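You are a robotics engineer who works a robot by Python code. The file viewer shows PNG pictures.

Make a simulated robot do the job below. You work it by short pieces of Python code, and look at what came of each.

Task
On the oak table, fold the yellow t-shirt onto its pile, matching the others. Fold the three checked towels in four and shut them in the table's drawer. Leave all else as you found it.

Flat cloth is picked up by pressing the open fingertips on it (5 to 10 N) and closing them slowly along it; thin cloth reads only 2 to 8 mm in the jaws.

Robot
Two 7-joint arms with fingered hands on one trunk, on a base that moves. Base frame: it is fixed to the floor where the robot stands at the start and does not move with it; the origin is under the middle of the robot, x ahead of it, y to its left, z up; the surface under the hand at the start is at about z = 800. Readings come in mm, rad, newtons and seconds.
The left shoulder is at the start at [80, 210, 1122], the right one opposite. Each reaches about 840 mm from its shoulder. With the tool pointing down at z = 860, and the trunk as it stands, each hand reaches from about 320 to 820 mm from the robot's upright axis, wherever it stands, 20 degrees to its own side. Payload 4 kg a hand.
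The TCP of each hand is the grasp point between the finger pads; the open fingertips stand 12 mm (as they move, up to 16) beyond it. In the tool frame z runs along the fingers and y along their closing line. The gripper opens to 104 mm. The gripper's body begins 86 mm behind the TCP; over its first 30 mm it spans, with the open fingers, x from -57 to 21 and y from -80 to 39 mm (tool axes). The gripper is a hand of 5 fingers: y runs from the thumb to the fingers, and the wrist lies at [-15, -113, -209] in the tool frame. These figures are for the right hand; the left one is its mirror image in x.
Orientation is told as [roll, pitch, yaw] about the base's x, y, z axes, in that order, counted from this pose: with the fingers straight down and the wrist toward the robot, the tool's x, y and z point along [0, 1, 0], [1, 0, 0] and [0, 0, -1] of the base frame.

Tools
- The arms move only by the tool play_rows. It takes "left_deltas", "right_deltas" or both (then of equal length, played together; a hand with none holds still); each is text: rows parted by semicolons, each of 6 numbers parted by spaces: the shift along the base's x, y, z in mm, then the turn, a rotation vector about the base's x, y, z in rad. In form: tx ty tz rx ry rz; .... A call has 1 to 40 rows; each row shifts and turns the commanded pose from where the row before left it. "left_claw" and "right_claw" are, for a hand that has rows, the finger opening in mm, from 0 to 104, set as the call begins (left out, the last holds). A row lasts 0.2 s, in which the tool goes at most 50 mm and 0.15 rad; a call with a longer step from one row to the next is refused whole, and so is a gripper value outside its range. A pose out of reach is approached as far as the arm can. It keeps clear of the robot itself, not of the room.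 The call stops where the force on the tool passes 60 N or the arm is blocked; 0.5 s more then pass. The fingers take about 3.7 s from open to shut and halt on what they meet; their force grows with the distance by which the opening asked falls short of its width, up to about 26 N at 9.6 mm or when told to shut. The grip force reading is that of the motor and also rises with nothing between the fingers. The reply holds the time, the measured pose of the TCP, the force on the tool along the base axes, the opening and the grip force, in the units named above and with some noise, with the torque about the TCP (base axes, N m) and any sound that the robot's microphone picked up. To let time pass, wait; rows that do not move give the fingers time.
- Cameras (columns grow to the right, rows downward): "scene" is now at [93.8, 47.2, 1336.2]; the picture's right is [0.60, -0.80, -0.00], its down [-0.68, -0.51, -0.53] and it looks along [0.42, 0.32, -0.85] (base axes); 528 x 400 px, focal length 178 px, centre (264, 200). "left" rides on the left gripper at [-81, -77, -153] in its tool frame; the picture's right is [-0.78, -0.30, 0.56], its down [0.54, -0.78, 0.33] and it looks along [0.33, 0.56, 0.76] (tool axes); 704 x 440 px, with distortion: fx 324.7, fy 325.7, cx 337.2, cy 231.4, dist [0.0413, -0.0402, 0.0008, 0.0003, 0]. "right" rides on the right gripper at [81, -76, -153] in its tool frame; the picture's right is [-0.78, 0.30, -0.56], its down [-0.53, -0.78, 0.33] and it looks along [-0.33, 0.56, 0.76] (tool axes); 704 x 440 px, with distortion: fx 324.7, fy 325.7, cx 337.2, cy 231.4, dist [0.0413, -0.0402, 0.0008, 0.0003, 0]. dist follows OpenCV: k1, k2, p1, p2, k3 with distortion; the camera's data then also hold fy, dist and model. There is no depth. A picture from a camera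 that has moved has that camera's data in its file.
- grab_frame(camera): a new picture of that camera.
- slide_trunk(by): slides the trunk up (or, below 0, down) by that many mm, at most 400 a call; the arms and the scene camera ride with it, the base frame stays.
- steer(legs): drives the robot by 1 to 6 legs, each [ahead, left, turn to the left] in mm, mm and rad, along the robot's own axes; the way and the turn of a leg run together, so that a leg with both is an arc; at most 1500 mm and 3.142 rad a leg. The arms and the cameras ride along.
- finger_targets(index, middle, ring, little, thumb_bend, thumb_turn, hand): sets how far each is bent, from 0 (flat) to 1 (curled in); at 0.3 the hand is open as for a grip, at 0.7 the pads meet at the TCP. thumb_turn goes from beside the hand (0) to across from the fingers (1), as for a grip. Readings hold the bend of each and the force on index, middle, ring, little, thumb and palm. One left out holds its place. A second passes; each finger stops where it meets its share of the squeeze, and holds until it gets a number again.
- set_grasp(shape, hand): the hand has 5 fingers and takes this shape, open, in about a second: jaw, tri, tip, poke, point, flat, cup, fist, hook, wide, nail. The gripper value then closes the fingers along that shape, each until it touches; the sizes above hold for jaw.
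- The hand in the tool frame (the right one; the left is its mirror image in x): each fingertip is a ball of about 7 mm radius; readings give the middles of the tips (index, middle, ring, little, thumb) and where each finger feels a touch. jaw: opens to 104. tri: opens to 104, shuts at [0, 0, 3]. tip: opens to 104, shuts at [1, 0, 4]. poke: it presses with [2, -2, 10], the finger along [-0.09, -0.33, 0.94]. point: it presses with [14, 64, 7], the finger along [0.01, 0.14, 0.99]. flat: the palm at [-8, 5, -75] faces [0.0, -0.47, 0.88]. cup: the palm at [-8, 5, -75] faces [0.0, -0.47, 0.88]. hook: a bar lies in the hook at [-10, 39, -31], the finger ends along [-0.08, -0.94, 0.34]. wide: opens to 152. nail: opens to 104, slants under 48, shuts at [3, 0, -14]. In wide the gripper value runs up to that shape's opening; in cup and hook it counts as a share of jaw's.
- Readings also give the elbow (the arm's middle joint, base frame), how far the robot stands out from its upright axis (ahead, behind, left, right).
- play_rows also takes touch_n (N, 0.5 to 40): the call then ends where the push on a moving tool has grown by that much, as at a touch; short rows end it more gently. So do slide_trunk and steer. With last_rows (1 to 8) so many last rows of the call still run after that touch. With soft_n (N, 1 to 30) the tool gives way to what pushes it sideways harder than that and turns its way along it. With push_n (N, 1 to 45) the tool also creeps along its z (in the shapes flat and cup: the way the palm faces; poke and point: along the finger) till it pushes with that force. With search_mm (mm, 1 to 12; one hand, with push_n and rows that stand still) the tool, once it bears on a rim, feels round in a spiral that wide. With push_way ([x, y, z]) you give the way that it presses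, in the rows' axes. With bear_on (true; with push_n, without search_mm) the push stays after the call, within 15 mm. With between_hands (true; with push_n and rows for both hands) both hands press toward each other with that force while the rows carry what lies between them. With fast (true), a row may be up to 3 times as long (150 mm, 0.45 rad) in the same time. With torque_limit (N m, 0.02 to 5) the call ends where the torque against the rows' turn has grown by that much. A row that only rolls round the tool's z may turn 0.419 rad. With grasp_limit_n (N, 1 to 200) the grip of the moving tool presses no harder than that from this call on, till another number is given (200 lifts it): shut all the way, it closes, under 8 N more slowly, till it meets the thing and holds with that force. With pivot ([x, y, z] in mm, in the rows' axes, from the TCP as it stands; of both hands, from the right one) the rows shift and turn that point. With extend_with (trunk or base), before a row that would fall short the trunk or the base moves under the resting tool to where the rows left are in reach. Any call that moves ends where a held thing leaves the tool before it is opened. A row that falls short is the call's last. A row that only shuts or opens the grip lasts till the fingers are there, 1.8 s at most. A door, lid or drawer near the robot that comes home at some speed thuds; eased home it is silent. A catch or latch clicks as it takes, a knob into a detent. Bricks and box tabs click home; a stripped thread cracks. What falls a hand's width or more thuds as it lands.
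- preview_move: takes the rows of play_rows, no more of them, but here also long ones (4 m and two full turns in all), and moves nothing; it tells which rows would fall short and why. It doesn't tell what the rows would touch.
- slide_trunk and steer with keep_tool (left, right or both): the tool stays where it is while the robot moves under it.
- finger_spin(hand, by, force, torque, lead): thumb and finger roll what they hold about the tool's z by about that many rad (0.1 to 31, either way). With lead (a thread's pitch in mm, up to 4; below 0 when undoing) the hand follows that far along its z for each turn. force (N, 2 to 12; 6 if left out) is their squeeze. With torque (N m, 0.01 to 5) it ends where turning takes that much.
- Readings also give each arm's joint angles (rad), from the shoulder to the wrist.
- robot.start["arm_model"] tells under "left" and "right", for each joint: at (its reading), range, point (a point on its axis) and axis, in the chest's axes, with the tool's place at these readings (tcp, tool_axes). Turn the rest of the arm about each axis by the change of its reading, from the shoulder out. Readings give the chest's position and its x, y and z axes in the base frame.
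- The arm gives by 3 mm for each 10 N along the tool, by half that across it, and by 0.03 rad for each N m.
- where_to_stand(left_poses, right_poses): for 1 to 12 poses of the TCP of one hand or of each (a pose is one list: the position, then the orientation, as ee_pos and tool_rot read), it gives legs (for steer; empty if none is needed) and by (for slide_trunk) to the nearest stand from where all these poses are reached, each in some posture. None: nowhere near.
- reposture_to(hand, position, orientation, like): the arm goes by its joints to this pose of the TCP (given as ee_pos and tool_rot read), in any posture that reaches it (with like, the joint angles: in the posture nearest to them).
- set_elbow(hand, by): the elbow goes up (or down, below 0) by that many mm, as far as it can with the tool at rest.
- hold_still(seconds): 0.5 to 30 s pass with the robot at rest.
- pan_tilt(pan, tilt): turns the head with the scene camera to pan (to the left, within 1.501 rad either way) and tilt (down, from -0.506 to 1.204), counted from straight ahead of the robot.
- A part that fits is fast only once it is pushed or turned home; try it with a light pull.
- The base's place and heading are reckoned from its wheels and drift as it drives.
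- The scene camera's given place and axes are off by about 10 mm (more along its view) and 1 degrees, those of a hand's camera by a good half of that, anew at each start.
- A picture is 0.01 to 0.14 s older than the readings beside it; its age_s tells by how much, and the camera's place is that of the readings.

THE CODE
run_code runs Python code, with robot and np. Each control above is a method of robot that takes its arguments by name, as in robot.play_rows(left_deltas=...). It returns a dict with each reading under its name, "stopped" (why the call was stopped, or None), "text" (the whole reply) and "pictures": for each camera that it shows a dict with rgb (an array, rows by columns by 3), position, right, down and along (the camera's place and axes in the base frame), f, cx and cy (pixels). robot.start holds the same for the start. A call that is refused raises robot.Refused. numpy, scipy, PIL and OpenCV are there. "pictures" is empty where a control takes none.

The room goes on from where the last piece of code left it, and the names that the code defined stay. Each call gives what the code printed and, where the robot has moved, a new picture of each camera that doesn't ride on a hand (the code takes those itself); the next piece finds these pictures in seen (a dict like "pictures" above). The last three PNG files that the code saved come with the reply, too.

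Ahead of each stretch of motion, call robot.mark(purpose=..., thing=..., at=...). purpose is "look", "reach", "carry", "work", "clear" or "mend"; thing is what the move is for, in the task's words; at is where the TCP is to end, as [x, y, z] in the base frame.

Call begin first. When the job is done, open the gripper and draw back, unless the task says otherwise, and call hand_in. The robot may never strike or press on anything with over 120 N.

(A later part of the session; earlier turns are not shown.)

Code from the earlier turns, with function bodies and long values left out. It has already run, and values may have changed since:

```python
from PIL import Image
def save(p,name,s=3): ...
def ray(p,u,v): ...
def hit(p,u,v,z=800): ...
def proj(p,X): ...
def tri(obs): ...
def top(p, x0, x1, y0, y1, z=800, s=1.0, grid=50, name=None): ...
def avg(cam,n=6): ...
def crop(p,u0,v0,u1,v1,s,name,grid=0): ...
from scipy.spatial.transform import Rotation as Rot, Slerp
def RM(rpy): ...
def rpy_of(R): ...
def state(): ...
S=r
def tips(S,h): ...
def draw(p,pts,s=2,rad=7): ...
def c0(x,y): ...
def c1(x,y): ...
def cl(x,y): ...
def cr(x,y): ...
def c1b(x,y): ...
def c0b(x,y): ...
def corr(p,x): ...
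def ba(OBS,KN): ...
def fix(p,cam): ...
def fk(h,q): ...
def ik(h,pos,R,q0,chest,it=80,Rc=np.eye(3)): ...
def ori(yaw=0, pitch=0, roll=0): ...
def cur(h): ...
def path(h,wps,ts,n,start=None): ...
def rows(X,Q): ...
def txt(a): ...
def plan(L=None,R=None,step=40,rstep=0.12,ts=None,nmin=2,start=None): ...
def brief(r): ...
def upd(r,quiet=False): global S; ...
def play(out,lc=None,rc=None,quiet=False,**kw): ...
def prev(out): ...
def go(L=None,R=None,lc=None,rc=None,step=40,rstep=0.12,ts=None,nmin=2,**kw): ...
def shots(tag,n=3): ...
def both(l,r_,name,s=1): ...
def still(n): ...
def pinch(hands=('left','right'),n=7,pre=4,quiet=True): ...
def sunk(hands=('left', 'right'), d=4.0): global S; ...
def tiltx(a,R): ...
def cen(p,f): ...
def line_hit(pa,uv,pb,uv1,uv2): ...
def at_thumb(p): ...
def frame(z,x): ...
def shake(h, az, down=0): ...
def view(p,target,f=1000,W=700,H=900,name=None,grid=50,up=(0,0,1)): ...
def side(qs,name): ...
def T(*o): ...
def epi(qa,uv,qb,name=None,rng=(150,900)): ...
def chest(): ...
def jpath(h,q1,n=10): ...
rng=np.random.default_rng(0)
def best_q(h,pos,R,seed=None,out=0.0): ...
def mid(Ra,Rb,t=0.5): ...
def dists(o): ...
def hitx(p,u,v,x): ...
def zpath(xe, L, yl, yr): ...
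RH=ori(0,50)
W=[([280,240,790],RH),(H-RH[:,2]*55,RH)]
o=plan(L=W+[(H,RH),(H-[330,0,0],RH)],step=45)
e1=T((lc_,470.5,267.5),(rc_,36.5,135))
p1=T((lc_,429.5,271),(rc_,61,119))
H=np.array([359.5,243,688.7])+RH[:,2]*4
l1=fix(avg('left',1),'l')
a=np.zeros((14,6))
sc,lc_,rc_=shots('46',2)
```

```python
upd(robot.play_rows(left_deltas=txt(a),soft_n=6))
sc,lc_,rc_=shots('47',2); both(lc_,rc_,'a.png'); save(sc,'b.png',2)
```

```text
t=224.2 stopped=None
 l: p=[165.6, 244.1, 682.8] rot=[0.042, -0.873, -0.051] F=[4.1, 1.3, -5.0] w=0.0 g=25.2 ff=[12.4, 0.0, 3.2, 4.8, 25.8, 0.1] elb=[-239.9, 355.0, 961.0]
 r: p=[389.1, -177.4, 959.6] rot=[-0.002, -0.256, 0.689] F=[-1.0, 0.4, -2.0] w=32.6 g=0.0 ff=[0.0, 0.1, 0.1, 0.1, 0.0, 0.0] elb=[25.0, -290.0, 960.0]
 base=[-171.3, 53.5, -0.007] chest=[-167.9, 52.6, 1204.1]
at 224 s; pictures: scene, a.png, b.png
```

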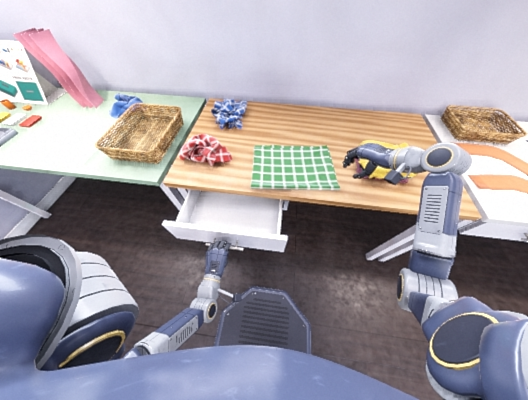

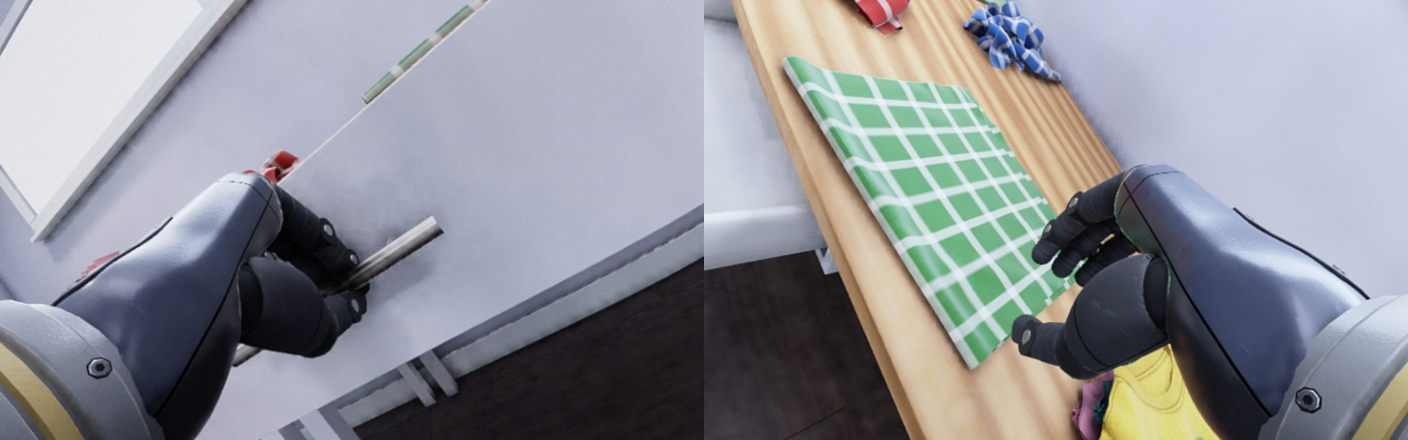

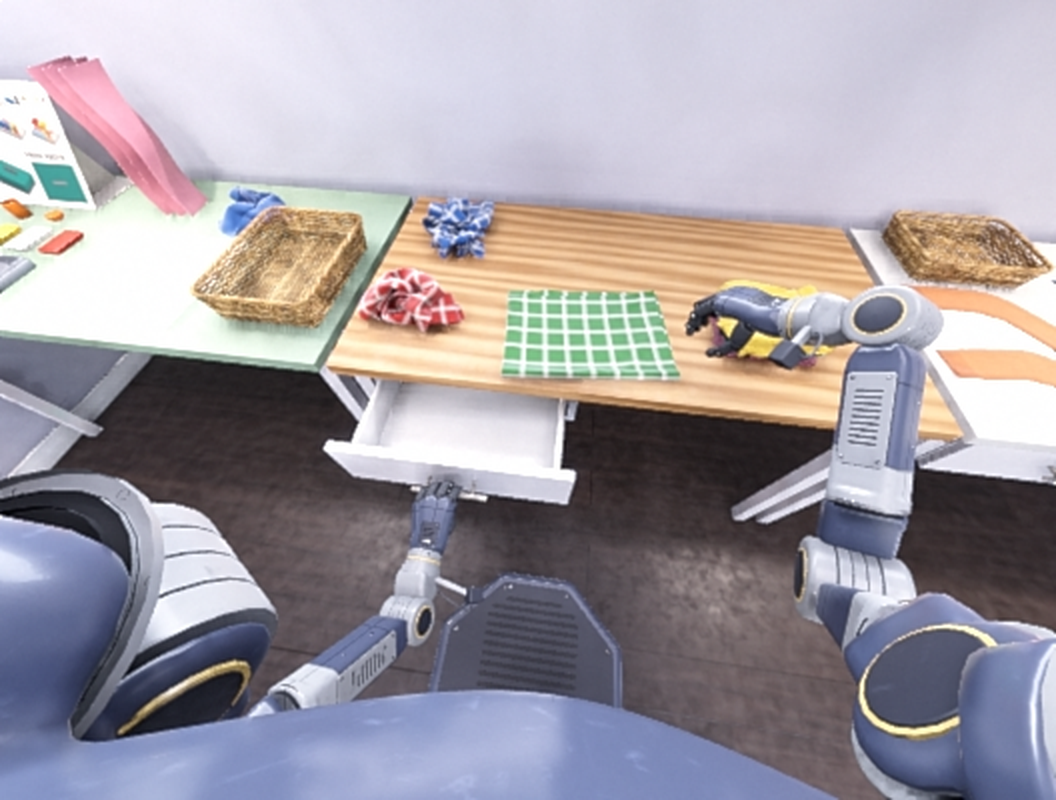

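```python
robot.mark(purpose='work',thing='drawer',at=[0,244,683])
a=np.zeros((18,6)); a[:,0]=-10
pv=prev({'left':a})
upd(robot.play_rows(left_deltas=txt(a),touch_n=10))
sc,lc_,rc_=shots('48',3); save(sc,'b.png',2); crop(sc,130,160,330,320,6,'a.png',10)
```

```text
preview 18 rows: every row is in reach
left fingertips at the last pose, as now bent (base frame): [[-13.0, 235.0, 686.0], [-15.0, 253.0, 686.0], [-14.0, 270.0, 688.0], [-19.0, 285.0, 701.0], [-18.0, 242.0, 680.0]]
t=231.8 stopped=None
 l: p=[-12.7, 245.0, 683.0] rot=[0.042, -0.874, -0.051] F=[6.7, 2.1, -5.0] w=0.0 g=26.1 ff=[12.4, 0.1, 3.4, 4.9, 26.5, 0.0] elb=[-300.0, 357.0, 1011.0]
 r: p=[389.1, -177.3, 959.6] rot=[-0.002, -0.256, 0.689] F=[-1.1, 0.5, -2.0] w=32.6 g=0.0 ff=[0.1, 0.0, 0.0, 0.0, 0.0, 0.0] elb=[25.0, -290.0, 961.0]
 base=[-171.3, 53.5, -0.007] chest=[-168.6, 52.8, 1204.0]
at 232 s; pictures: scene, b.png, a.png
```

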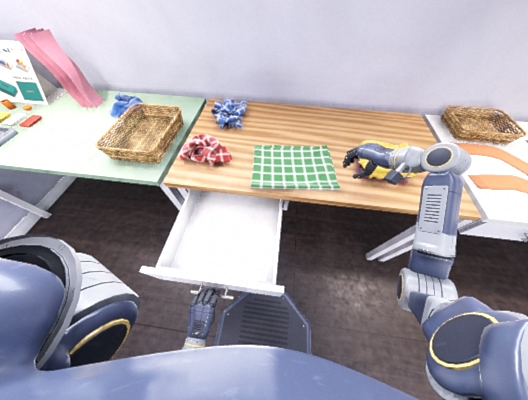

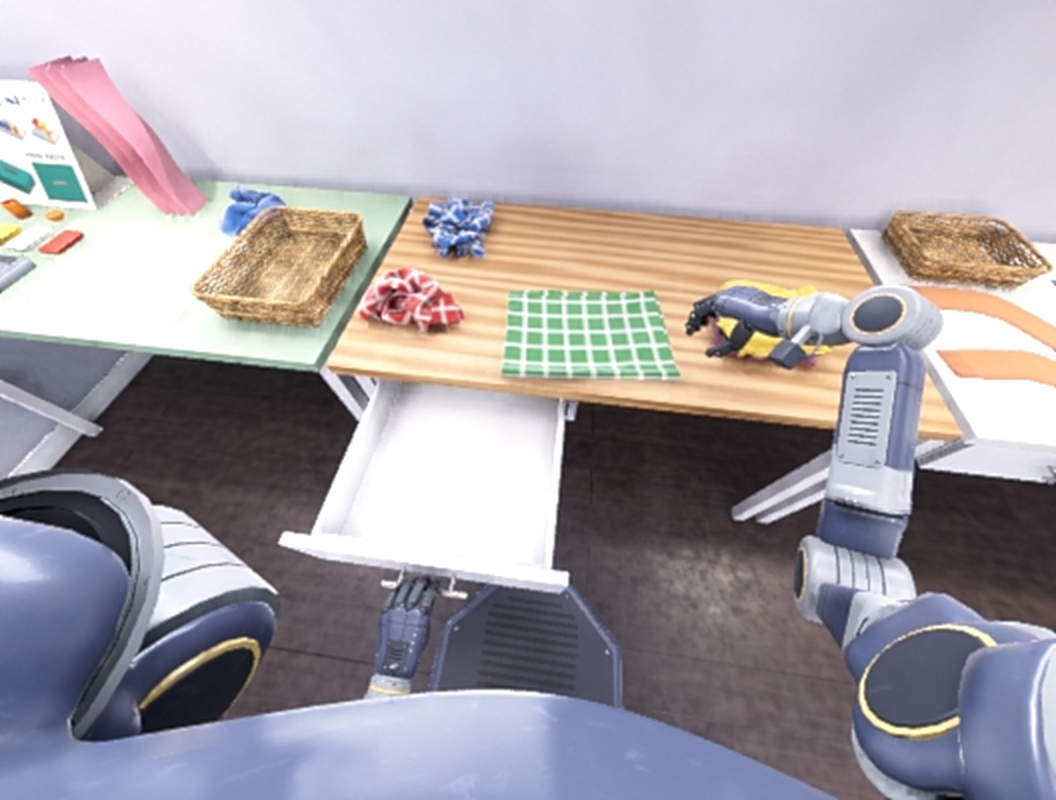

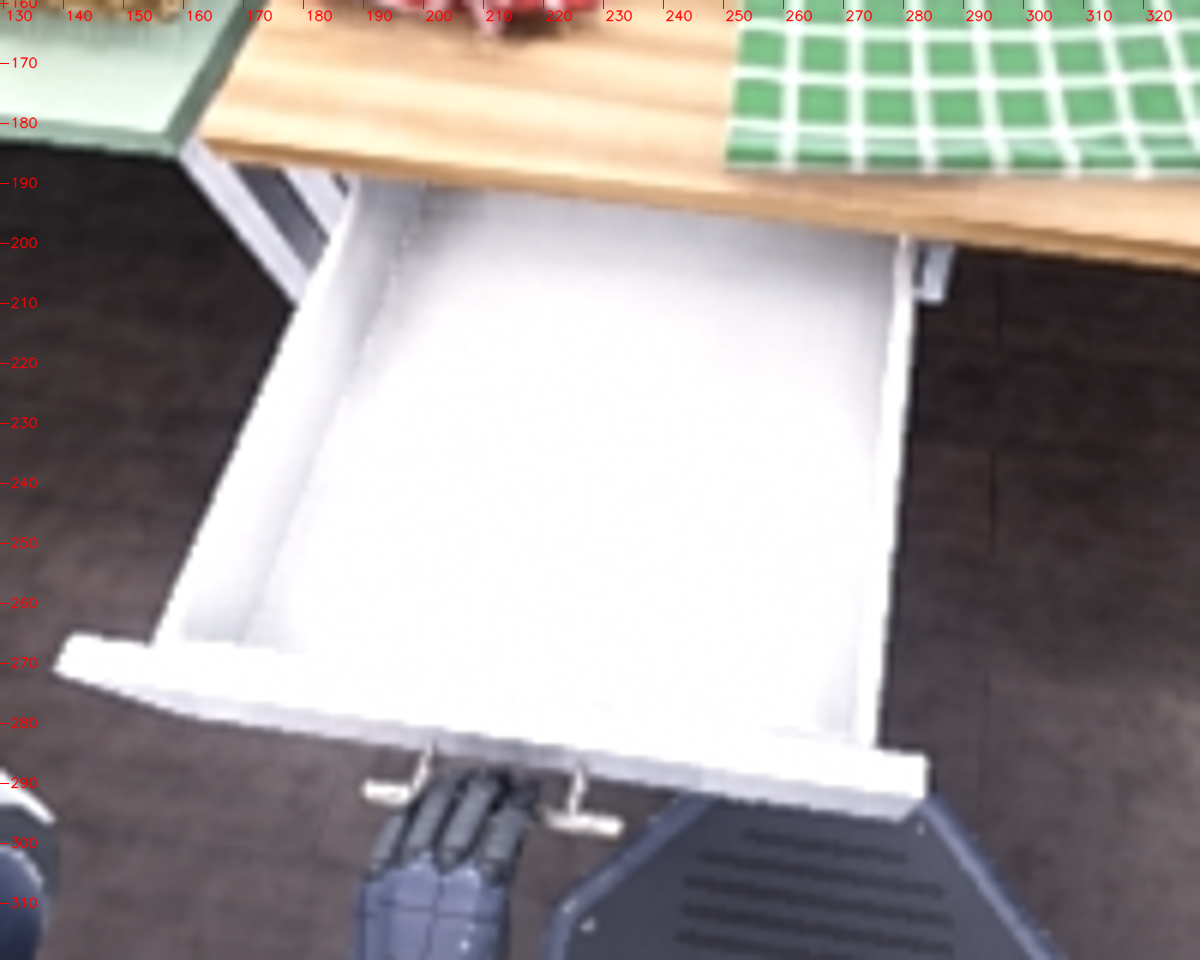

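```python
print(sc['position'],S['robot x, y, heading'],S['stands out'])
def c48(x,y): return (130+x/6-.5,160+y/6-.5)
print('front top L,R',hit(sc,*c48(72,633),765).round(),hit(sc,*c48(928,757),765).round())
for z in (765,750,735): print(z,'left wall out',hit(sc,*c48(152,645),z).round(),hit(sc,*c48(348,180),z).round(),'right wall out',hit(sc,*c48(878,745),z).round(),hit(sc,*c48(915,240),z).round(),'in',hit(sc,*c48(858,742),z).round())
for z in (625,640,655): print(z,'floor-left',hit(sc,*c48(245,635),z).round(),hit(sc,*c48(425,195),z).round())
bx,by=S['robot x, y, heading'][:2]
for rx in (140,100,60,20,-20,-60):
    Rr=shake('right',90,0); p0,Rc0=cur('right')
    a=np.array([bx+rx,by-300,700.])
    rws=[np.r_[[bx+350,by-330,800]-p0,Rot.from_matrix(Rr@Rc0.T).as_rotvec()],np.r_[a-[bx+350,by-330,800],0,0,0]]+[[0,20,0,0,0,0]]*15
    print(rx,robot.preview_move(right_deltas=txt(np.array(rws)))['text'].split('\n')[0][:230])
```

```text
[ -58.707   63.819 1414.463] [-171.3, 53.5, -0.007] [620.0, 270.0, 380.0, 400.0]
front top L,R [ 33. 504. 765.] [ 29.   4. 765.]
765 left wall out [ 32. 455. 765.] [367. 460. 765.] right wall out [ 32.  32. 765.] [368.  35. 765.] in [ 32.  44. 765.]
750 left wall out [ 34. 464. 750.] [377. 470. 750.] right wall out [ 34.  32. 750.] [377.  35. 750.] in [ 34.  43. 750.]
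735 left wall out [ 36. 473. 735.] [387. 479. 735.] right wall out [ 36.  31. 735.] [387.  34. 735.] in [ 36.  43. 735.]
625 floor-left [ 66. 477. 625.] [452. 471. 625.]
640 floor-left [ 64. 469. 640.] [442. 464. 640.]
655 floor-left [ 61. 462. 655.] [432. 456. 655.]
140 right hand would fall short: row 3, 4, 5, 6, 7, 8, 9, 10, 11, 12, 13, 14, 15, 16, 17 (row 3: joint 1, 5 at its end (1 is at the shoulder); short by 8.0 mm and 0.0 rad; another posture of the arm reaches the last pose; with extend_
100 right hand would fall short: row 2, 3, 4, 5, 6, 7, 8, 9, 10, 11, 12, 13, 14, 15, 16, 17 (row 2: joint 1, 5 at its end (1 is at the shoulder); short by 112.0 mm and 0.0 rad; another posture of the arm reaches the last pose; with ex
60 right hand would fall short: row 2, 3, 4, 5, 6, 7, 8, 9, 10, 11, 12, 13, 14, 15, 16, 17 (row 2: joint 1, 5 at its end (1 is at the shoulder); short by 176.0 mm and 0.0 rad; another posture of the arm reaches the last pose; with ex
20 right hand would fall short: row 2, 3, 4, 5, 6, 7, 8, 9, 10, 11, 12, 13, 14, 15, 16, 17 (row 2: joint 1, 6 at its end (1 is at the shoulder); short by 236.0 mm and 0.0 rad; another posture of the arm reaches the last pose; with ex
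-20 right hand would fall short: row 2, 3, 4, 5, 6, 7, 8, 9, 10, 11, 12, 13, 14, 15, 16, 17 (row 2: joint 1, 6 at its end (1 is at the shoulder); short by 280.0 mm and 0.0 rad; no clear posture reaches the last pose from here; it does
-60 right hand would fall short: row 2, 3, 4, 5, 6, 7, 8, 9, 10, 11, 12, 13, 14, 15, 16, 17 (row 2: joint 1, 6 at its end (1 is at the shoulder); short by 321.0 mm and 0.0 rad; no clear posture reaches the last pose from here; it does
at 232 s; pictures: scene
```

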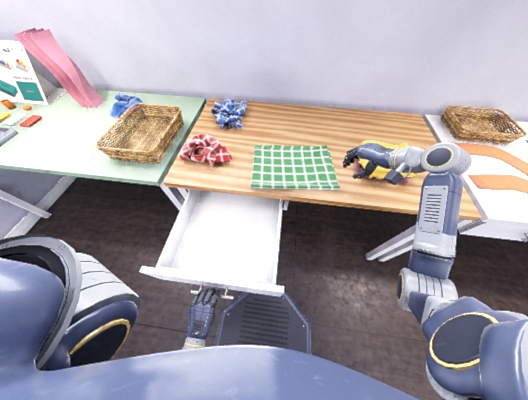

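```python
robot.mark(purpose='clear',thing='drawer',at=[-45,245,850])
upd(robot.play_rows(left_deltas=still(1),left_claw=36),True)
p,R=cur('left')
WL=[(p-R[:,2]*38,R),([-40,255,840],ori(-10,45)),([150,290,960],ori(-45,30)),([411,264,900],ori(-84,0))]
WR=[([380,-150,960],ori(45,15)),([350,-100,960],ori(50,12)),([280,60,960],ori(75,8)),([189,241,900],ori(96,0))]
o=plan(L=WL,R=WR,step=40,rstep=0.14); pv=prev(o)
```

```text
preview 22 rows: left hand would fall short: row 9, 10, 11, 12, 13, 14, 15, 16, 17, 18, 19, 20, 21, 22 (row 9: joint 1, 2, 6 at its end (1 is at the shoulder); short by 29.0 mm and 0.07 rad; another posture of the arm reaches the last pose; with extend_with the robot looks for a place from which the rows are in reach)
left fingertips at the last pose, as now bent (base frame): [[409.0, 236.0, 901.0], [424.0, 240.0, 902.0], [441.0, 239.0, 905.0], [456.0, 239.0, 917.0], [408.0, 288.0, 902.0]]
right fingertips at the last pose, as now bent (base frame): [[182.0, 263.0, 896.0], [199.0, 265.0, 896.0], [215.0, 268.0, 900.0], [229.0, 271.0, 912.0], [193.0, 217.0, 897.0]]
at 235 s; pictures: scene
```

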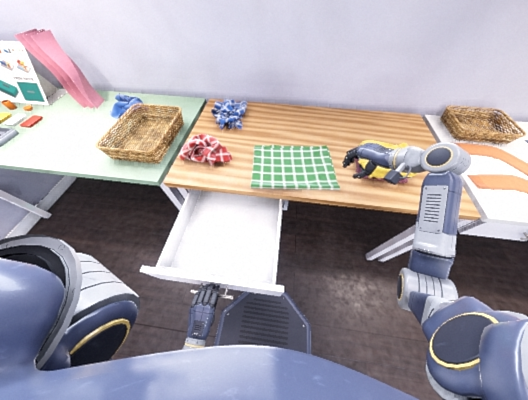

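```python
print(S['left_joint angles'])
def first(t): return t.split('\n')[0][:200]
for WL in ([(p-R[:,2]*36,R),([-30,240,830],ori(0,45)),([200,235,900],ori(0,25)),([360,250,910],ori(-20,5)),([411,264,900],ori(-84,0))],
           [(p-R[:,2]*36,R),([-30,235,820],ori(5,45)),([200,215,880],ori(5,25)),([380,230,900],ori(-15,5)),([411,264,900],ori(-84,0))],
           [(p-R[:,2]*36,R),([-30,235,820],ori(0,40)),([150,200,880],ori(-15,15)),([330,200,900],ori(-45,5)),([411,264,900],ori(-84,0))]):
    o=plan(L=WL,step=40,rstep=0.14); print(len(o['left']),first(robot.preview_move(left_deltas=txt(o['left']))['text']))
```

```text
[-0.4, -0.805, -0.248, 1.038, 0.567, 1.405, -0.318]
30 left hand would fall short: row 15, 16, 17, 18, 19, 20, 21, 22, 23, 24, 25, 26 (row 15: joint 2, 5 at its end (1 is at the shoulder); short by 21.0 mm and 0.052 rad; another posture of the arm reaches
31 left hand would fall short: row 15, 16, 17, 18, 19, 20, 21, 22, 23, 24, 25, 26, 27 (row 15: joint 5 at its end (1 is at the shoulder); short by 11.0 mm and 0.035 rad; another posture of the arm reache
24 left hand would fall short: row 12, 13, 14, 15, 16, 17, 18, 19, 20, 21, 22, 23 (row 12: joint 2, 5 at its end (1 is at the shoulder); short by 10.0 mm and 0.035 rad; another posture of the arm reaches
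at 235 s; pictures: scene
```

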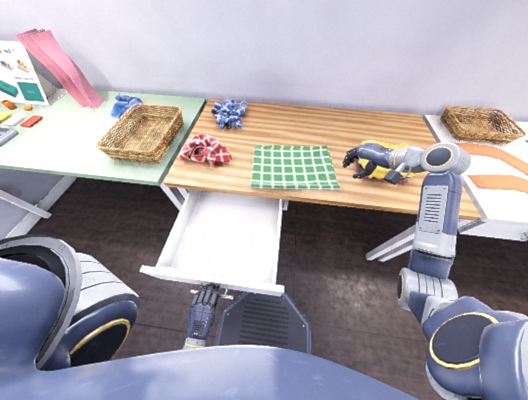

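```python
o=plan(L=[(p-R[:,2]*36,R),([-45,245,790],ori(0,47)),([10,245,855],ori(0,42))],step=35); pv=prev(o)
if 'every row is in reach' in pv['text']:
    play(o); print(S['left_joint angles'])
    pos=[411,264,900]; Rt=ori(-84,0); q=best_q('left',pos,Rt,[0.3,0.8,-0.3,1.4,0.9,-1.4,-1.2]); jpath('left',q,10)
```

```text
preview 7 rows: every row is in reach
left fingertips at the last pose, as now bent (base frame): [[32.0, 238.0, 874.0], [29.0, 254.0, 873.0], [29.0, 270.0, 877.0], [22.0, 285.0, 887.0], [-8.0, 242.0, 840.0]]
t=236.5 stopped=None
 l: p=[9.0, 243.1, 859.8] rot=[-0.021, -0.736, 0.014] F=[-2.3, 0.5, 1.0] w=36.3 g=0.0 ff=[0.0, 0.1, 0.1, 0.1, 0.0, 0.0] elb=[-222.0, 512.0, 1101.0]
 r: p=[388.5, -177.5, 959.9] rot=[-0.002, -0.258, 0.689] F=[0.6, 1.1, -1.3] w=32.6 g=0.1 ff=[0.1, 0.0, 0.0, 0.0, 0.0, 0.0] elb=[25.0, -290.0, 960.0]
 base=[-171.4, 53.5, -0.007] chest=[-169.8, 52.4, 1203.7]
[-1.047, -1.162, -0.469, 1.986, 1.194, 1.475, -0.932]
q [ 0.4   0.98 -0.4   0.88  1.   -1.74 -1.41] 0.2 0.001 elb [ 127.  361. 1022.]
0.0 [  8. 242. 860.] [ 0.67 -0.01 -0.74] elb [-223.  511. 1101.]
0.1 [ 18. 143. 813.] [ 0.61 -0.18 -0.77] elb [-240.  467. 1044.]
0.2 [ 45.  49. 785.] [ 0.54 -0.32 -0.78] elb [-239.  415.  993.]
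0.3 [ 86. -28. 770.] [ 0.48 -0.42 -0.77] elb [-220.  364.  952.]
0.4 [142. -80. 763.] [ 0.43 -0.47 -0.77] elb [-182.  318.  923.]
0.5 [ 207. -101.  761.] [ 0.38 -0.47 -0.8 ] elb [-131.  284.  907.]
0.6 [276. -87. 765.] [ 0.33 -0.43 -0.84] elb [-71. 266. 904.]
0.7 [341. -37. 777.] [ 0.28 -0.35 -0.9 ] elb [ -8. 266. 915.]
0.8 [391.  44. 801.] [ 0.21 -0.24 -0.95] elb [ 49. 284. 939.]
0.9 [417. 148. 841.] [ 0.12 -0.12 -0.99] elb [ 96. 317. 975.]
1.0 [411. 264. 900.] [ 0.  0. -1.] elb [ 127.  361. 1022.]
at 236 s; pictures: scene
```

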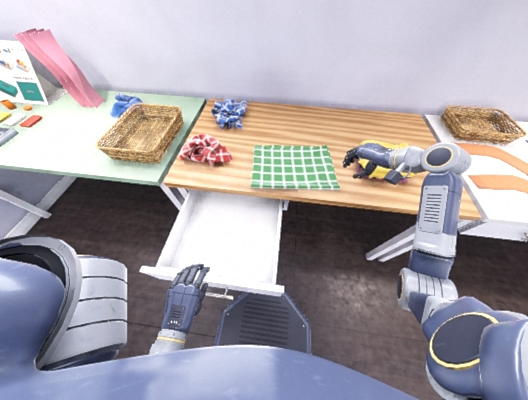

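```python
q0=np.array(S['left_joint angles']); c,Rc=chest(); res=[]
for k in range(400):
    pos=np.array([rng.uniform(200,420),rng.uniform(200,420),rng.uniform(900,1020)]); a=(rng.uniform(-85,0),rng.uniform(0,45),0)
    q,e,er,pts=ik('left',pos,ori(*a),[rng.uniform(-.3,1.2),rng.uniform(0.2,1),rng.uniform(-1.2,0.3),1.8,rng.uniform(0,1.2),-1.2,rng.uniform(-1,0.5)],c,Rc=Rc,it=40)
    if e>1 or er>0.01 or q[1]<0.15 or q[5]>0: continue
    ps=np.array([Rc@fk('left',q0+(q-q0)*t)[0]+c for t in np.linspace(0,1,13)])
    d=(ps[-1]-ps[0]); dev=np.linalg.norm(np.cross(ps-ps[0],d/np.linalg.norm(d)),axis=1).max()
    res.append((round(dev),round(ps[:,2].min()),pos.round(),np.round(a),q.round(2),pts[3].round()))
res=[t for t in res if t[1]>825]; res.sort(key=lambda t:t[0])
for t in res[:8]: print(t)
```

```text
(200, 850, array([389., 368., 939.]), array([-6., 39.,  0.]), array([ 0.21,  0.16,  0.33,  1.79,  0.8 , -0.89, -0.81]), array([-59., 261., 905.]))
(200, 829, array([418., 323., 953.]), array([-24.,  41.,   0.]), array([ 0.08,  0.37,  0.55,  1.59,  0.99, -1.19, -1.11]), array([  3., 257., 918.]))
(207, 838, array([406., 243., 903.]), array([-23.,  36.,   0.]), array([ 0.47,  0.17, -0.25,  1.68,  0.88, -0.82, -0.85]), array([-64., 280., 905.]))
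(213, 841, array([321., 206., 925.]), array([-47.,  24.,   0.]), array([ 0.25,  0.25,  0.07,  1.82,  0.9 , -1.49, -0.92]), array([-36., 273., 909.]))
(222, 835, array([369., 280., 995.]), array([-33.,  43.,   0.]), array([ 0.56,  0.28, -0.05,  1.79,  1.17, -1.23, -0.95]), array([-37., 295., 910.]))
(224, 851, array([ 222.,  209., 1000.]), array([-48.,  25.,   0.]), array([ 1.17,  0.24, -0.75,  2.23,  1.13, -1.63, -0.64]), array([-80., 319., 909.]))
(228, 849, array([ 361.,  228., 1013.]), array([-42.,  29.,   0.]), array([ 0.05,  0.5 ,  0.37,  1.82,  0.82, -1.62, -0.81]), array([ 37., 260., 932.]))
(229, 860, array([ 397.,  272., 1014.]), array([-9., 44.,  0.]), array([ 0.56,  0.19, -0.37,  1.98,  0.51, -0.79, -0.36]), array([-63., 287., 906.]))
at 236 s; pictures: none, as the robot has not moved
```

```python
for W in ([([150,245,860],ori(0,42))],[([220,245,860],ori(0,50))],[([300,245,870],ori(0,60))],[([380,245,900],ori(0,70))],[([250,150,870],ori(0,55))],[([380,130,880],ori(0,60))],[([300,245,870],ori(25,50))]):
    o=plan(L=W,step=40,rstep=0.14); print(W[0][0],len(o['left']),first(robot.preview_move(left_deltas=txt(o['left']))['text']))
```

```text
[150, 245, 860] 4 every row is in reach
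[220, 245, 860] 6 every row is in reach
[300, 245, 870] 8 every row is in reach
[380, 245, 900] 11 every row is in reach
[250, 150, 870] 7 every row is in reach
[380, 130, 880] 11 every row is in reach
[300, 245, 870] 8 every row is in reach
at 236 s; pictures: scene
```

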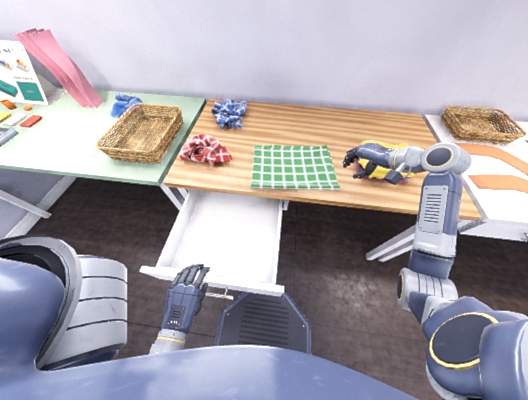

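```python
robot.mark(purpose='reach',thing='green checked towel',at=[652,11,900])
o=plan(L=[([340,255,920],ori(0,60))],R=[([260,-80,950],ori(70,10))],step=40); pv=prev(o)
if 'every row is in reach' in pv['text']:
    play(o); print(S['left_joint angles'])
    pos=[411,264,900]; Rt=ori(-84,0); q=best_q('left',pos,Rt,[0.3,0.8,-0.3,1.4,0.9,-1.4,-1.2]); jpath('left',q,10)
    o=plan(L=[(pos,Rt)],step=40,rstep=0.14); print(len(o['left']),first(robot.preview_move(left_deltas=txt(o['left']))['text']))
```

```text
preview 10 rows: every row is in reach
left fingertips at the last pose, as now bent (base frame): [[357.0, 249.0, 940.0], [357.0, 266.0, 940.0], [354.0, 282.0, 942.0], [344.0, 297.0, 950.0], [331.0, 255.0, 896.0]]
right fingertips at the last pose, as now bent (base frame): [[263.0, -57.0, 950.0], [279.0, -63.0, 950.0], [294.0, -68.0, 954.0], [308.0, -73.0, 966.0], [253.0, -103.0, 943.0]]
t=239.6 stopped=None
 l: p=[341.3, 254.3, 919.6] rot=[0.004, -1.049, 0.002] F=[-3.1, 0.2, 0.6] w=36.3 g=0.1 ff=[0.0, 0.0, 0.0, 0.0, 0.1, 0.0] elb=[-116.0, 467.0, 985.0]
 r: p=[260.6, -80.7, 950.0] rot=[0.005, -0.175, 1.216] F=[1.1, -0.6, -1.0] w=32.6 g=0.1 ff=[0.1, 0.0, 0.0, 0.0, 0.0, 0.1] elb=[-1.0, -270.0, 940.0]
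 base=[-171.4, 53.5, -0.007] chest=[-169.0, 52.5, 1204.0]
[-1.508, -0.709, 0.805, 1.815, 1.627, 0.801, -1.072]
q [ 0.4   0.98 -0.4   0.88  1.   -1.75 -1.41] 0.2 0.0 elb [ 127.  361. 1021.]
0.0 [340. 254. 920.] [ 0.87  0.01 -0.5 ] elb [-116.  466.  986.]
0.1 [323. 204. 846.] [ 0.76 -0.1  -0.64] elb [-143.  421.  955.]
0.2 [311. 136. 801.] [ 0.65 -0.23 -0.72] elb [-153.  370.  931.]
0.3 [312.  64. 787.] [ 0.55 -0.37 -0.75] elb [-143.  319.  914.]
0.4 [324.   2. 798.] [ 0.46 -0.49 -0.74] elb [-116.  277.  905.]
0.5 [345. -38. 821.] [ 0.39 -0.56 -0.73] elb [-74. 247. 904.]
0.6 [370. -47. 846.] [ 0.32 -0.58 -0.75] elb [-25. 235. 912.]
0.7 [396. -22. 863.] [ 0.26 -0.53 -0.81] elb [ 27. 241. 928.]
0.8 [417.  40. 873.] [ 0.2  -0.41 -0.89] elb [ 73. 267. 952.]
0.9 [426. 138. 882.] [ 0.13 -0.22 -0.97] elb [108. 309. 983.]
1.0 [411. 264. 900.] [ 0.  0. -1.] elb [ 127.  361. 1021.]
15 every row is in reach
at 240 s; pictures: scene
```

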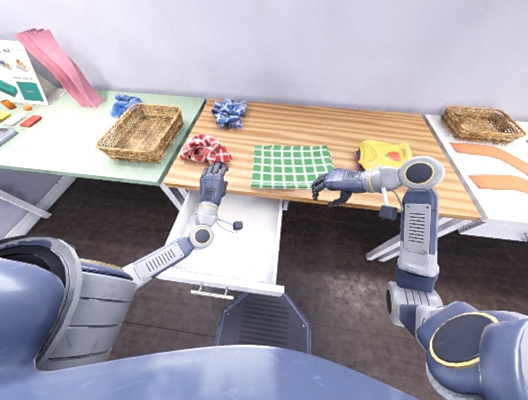

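```python
upd(robot.set_elbow(hand='left',by=-90)); print(S['left_joint angles'])
pos=[411,264,900]; Rt=ori(-84,0); q=best_q('left',pos,Rt,[0.3,0.8,-0.3,1.4,0.9,-1.4,-1.2]); jpath('left',q,10)
```

```text
t=241.3 stopped=None
 l: p=[340.8, 253.6, 919.8] rot=[0.002, -1.049, 0.003] F=[-2.5, 0.5, 0.0] w=36.3 g=0.1 ff=[0.0, 0.0, 0.0, 0.0, 0.0, 0.0] elb=[-193.0, 331.0, 930.0]
 r: p=[260.6, -81.1, 950.1] rot=[0.005, -0.175, 1.216] F=[0.8, -0.6, -1.2] w=32.6 g=0.2 ff=[0.0, 0.0, 0.0, 0.0, 0.0, 0.0] elb=[-1.0, -270.0, 941.0]
 base=[-171.3, 53.5, -0.007] chest=[-169.2, 51.9, 1204.1]
[-0.667, -0.365, 0.483, 1.817, 0.962, 0.29, -0.799]
q [ 0.4   0.98 -0.4   0.88  1.   -1.74 -1.41] 0.2 0.001 elb [ 127.  361. 1022.]
0.0 [339. 252. 921.] [ 0.87  0.   -0.5 ] elb [-193.  331.  931.]
0.1 [361. 206. 882.] [ 0.79 -0.09 -0.61] elb [-167.  301.  917.]
0.2 [381. 159. 859.] [ 0.71 -0.19 -0.68] elb [-136.  277.  908.]
0.3 [400. 117. 849.] [ 0.62 -0.28 -0.73] elb [-99. 260. 904.]
0.4 [416.  87. 848.] [ 0.54 -0.34 -0.77] elb [-60. 251. 905.]
0.5 [429.  71. 852.] [ 0.45 -0.36 -0.81] elb [-19. 250. 912.]
0.6 [437.  73. 858.] [ 0.37 -0.35 -0.86] elb [ 20. 259. 925.]
0.7 [441.  95. 863.] [ 0.29 -0.31 -0.91] elb [ 56. 275. 942.]
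0.8 [439. 135. 871.] [ 0.2  -0.23 -0.95] elb [ 87. 298. 964.]
0.9 [430. 193. 882.] [ 0.11 -0.12 -0.99] elb [111. 327. 991.]
1.0 [411. 264. 900.] [ 0.  0. -1.] elb [ 127.  361. 1022.]
at 241 s; pictures: scene
```

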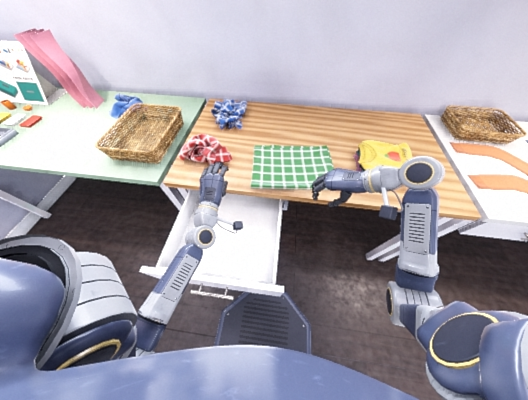

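```python
q0=np.array(S['left_joint angles']); c,Rc=chest(); res=[]
for k in range(200):
    pos=np.array([rng.uniform(380,430),rng.uniform(240,290),rng.uniform(900,960)]); a=(rng.uniform(-50,0),rng.uniform(0,35),0)
    q,e,er,pts=ik('left',pos,ori(*a),[rng.uniform(-.3,0.8),rng.uniform(0.2,1),rng.uniform(-0.8,0.3),1.6,rng.uniform(0,1.0),-1.2,rng.uniform(-1,0.5)],c,Rc=Rc,it=40)
    if e>1 or er>0.01 or q[1]<0.3 or q[5]>-0.7 or q[0]<0: continue
    ps=np.array([Rc@fk('left',q0+(q-q0)*t)[0]+c for t in np.linspace(0,1,13)])
    d=(ps[-1]-ps[0]); dev=np.linalg.norm(np.cross(ps-ps[0],d/np.linalg.norm(d)),axis=1).max()
    res.append((round(dev),round(ps[:,2].min()),pos.round(),np.round(a),q.round(2),pts[3].round()))
res=[t for t in res if t[1]>875]; res.sort(key=lambda t:t[0])
for t in res[:4]: print(t)
t=res[0]
upd(robot.reposture_to(hand='left',position=list(t[2]),orientation=list(rpy_of(ori(*t[3]))),like=list(t[4])))
print(S['left_joint angles'])
o=plan(L=[([411,264,900],ori(-84,0))],R=[([189,241,900],ori(96,0))],step=40,rstep=0.14); pv=prev(o)
```

```text
(55, 898, array([387., 257., 916.]), array([-32.,  27.,   0.]), array([ 0.27,  0.31,  0.09,  1.68,  0.82, -1.25, -0.88]), array([-20., 278., 912.]))
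(55, 889, array([400., 245., 904.]), array([-35.,  28.,   0.]), array([ 0.39,  0.33, -0.08,  1.59,  0.91, -1.17, -0.93]), array([-19., 291., 914.]))
(58, 887, array([399., 260., 920.]), array([-36.,  34.,   0.]), array([ 0.37,  0.33,  0.03,  1.58,  1.03, -1.21, -1.04]), array([-18., 288., 914.]))
(59, 916, array([427., 278., 955.]), array([-17.,  32.,   0.]), array([ 0.23,  0.33,  0.07,  1.72,  0.63, -1.03, -0.61]), array([-12., 277., 915.]))
t=243.8 stopped=None
 l: p=[386.8, 256.8, 915.5] rot=[-0.003, -0.471, -0.553] F=[-1.7, -0.1, 0.1] w=36.3 g=0.0 ff=[0.0, 0.1, 0.0, 0.1, 0.0, 0.0] elb=[-23.0, 278.0, 912.0]
 r: p=[260.6, -80.7, 950.1] rot=[0.003, -0.175, 1.216] F=[0.0, 0.7, 0.7] w=32.6 g=0.1 ff=[0.1, 0.0, 0.0, 0.0, 0.0, 0.0] elb=[-1.0, -270.0, 941.0]
 base=[-171.4, 53.5, -0.007] chest=[-168.5, 52.3, 1204.6]
[0.269, 0.298, 0.091, 1.689, 0.829, -1.243, -0.876]
preview 9 rows: every row is in reach
left fingertips at the last pose, as now bent (base frame): [[408.0, 238.0, 897.0], [425.0, 239.0, 897.0], [441.0, 241.0, 901.0], [456.0, 240.0, 913.0], [409.0, 290.0, 898.0]]
right fingertips at the last pose, as now bent (base frame): [[181.0, 263.0, 895.0], [198.0, 265.0, 896.0], [213.0, 268.0, 900.0], [228.0, 271.0, 912.0], [192.0, 217.0, 897.0]]
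at 244 s; pictures: scene
```

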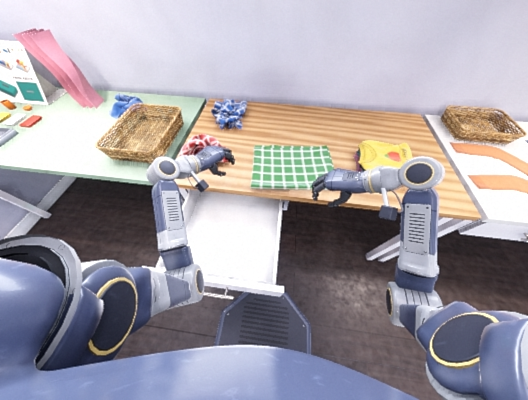

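```python
play(o,lc=44,rc=44,quiet=True)
upd(robot.steer(legs=[[60,-250,0.007],[181,0,0]]))
upd(robot.pan_tilt(pan=0.25,tilt=0.9),True)
sc,lc_,rc_=shots('49',3); both(lc_,rc_,'b.png')
Image.fromarray(np.hstack([top(lc_,380,730,-175,175,z=803,s=2),top(rc_,330,680,-150,200,z=806,s=2)])).save('c.png')
top(sc,300,800,-330,330,z=803,s=2,name='a.png')
```

```text
t=250.6 stopped=None
 l: p=[656.2, 15.2, 900.5] rot=[0.0, 0.0, -1.461] F=[-1.8, -0.6, 0.4] w=42.8 g=0.0 ff=[0.1, 0.1, 0.0, 0.1, 0.0, 0.1] elb=[375.0, 82.0, 1012.9]
 r: p=[434.9, -11.3, 900.1] rot=[0.0, 0.004, 1.686] F=[-0.9, 1.2, -1.0] w=43.1 g=0.1 ff=[0.1, 0.1, 0.0, 0.1, 0.0, 0.0] elb=[373.0, -387.0, 997.0]
 base=[78.9, -202.9, 0.007] chest=[79.7, -201.4, 1203.7]
at 252 s; pictures: scene, b.png, c.png, a.png
```

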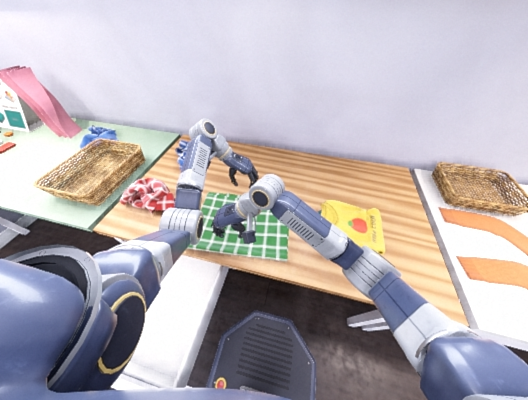

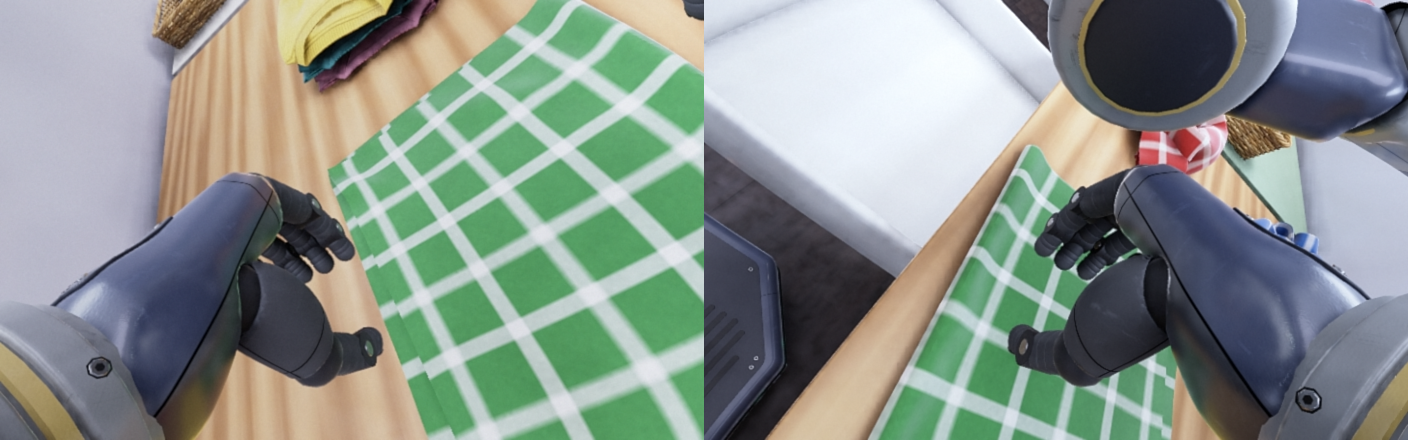

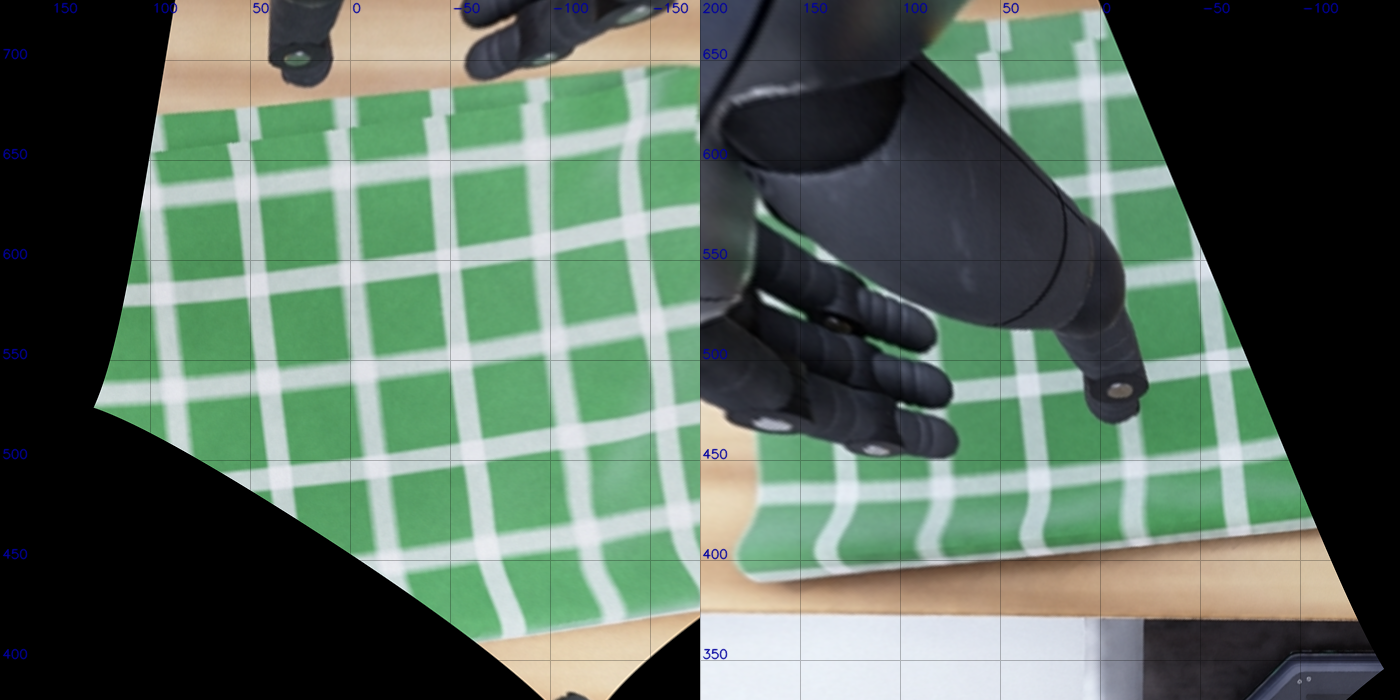

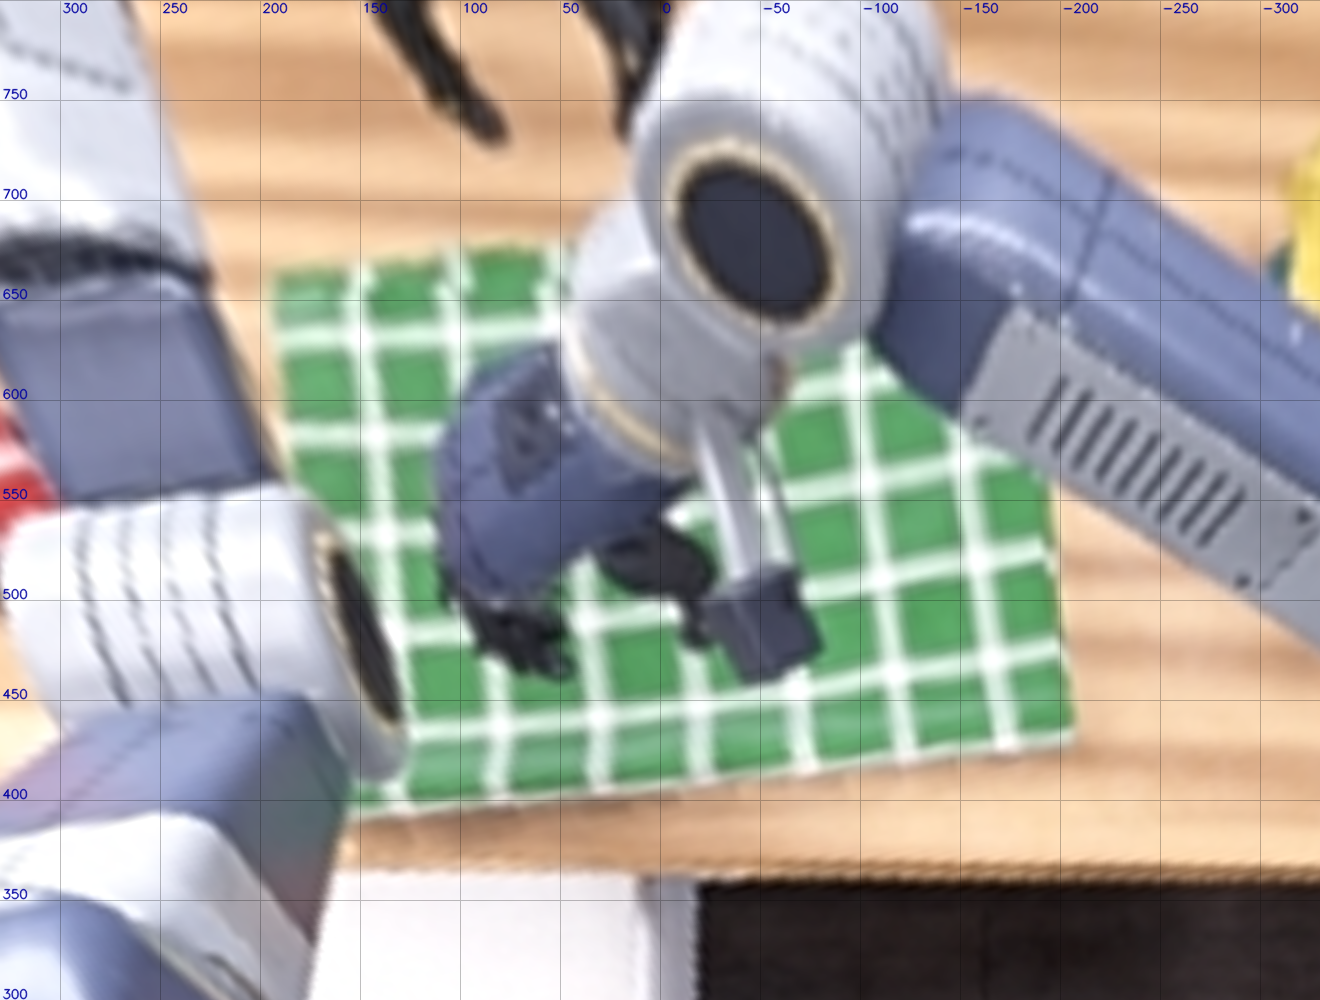

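```python
import inspect
sc,lc_,rc_=shots('c2a',3)
top(sc,-100,1100,-600,650,800,0.9,True,'top.png')
both(lc_,rc_,'both.png')
save(sc,'sc.png',2)
```

```text
at 252 s; pictures: top.png, both.png, sc.png
```

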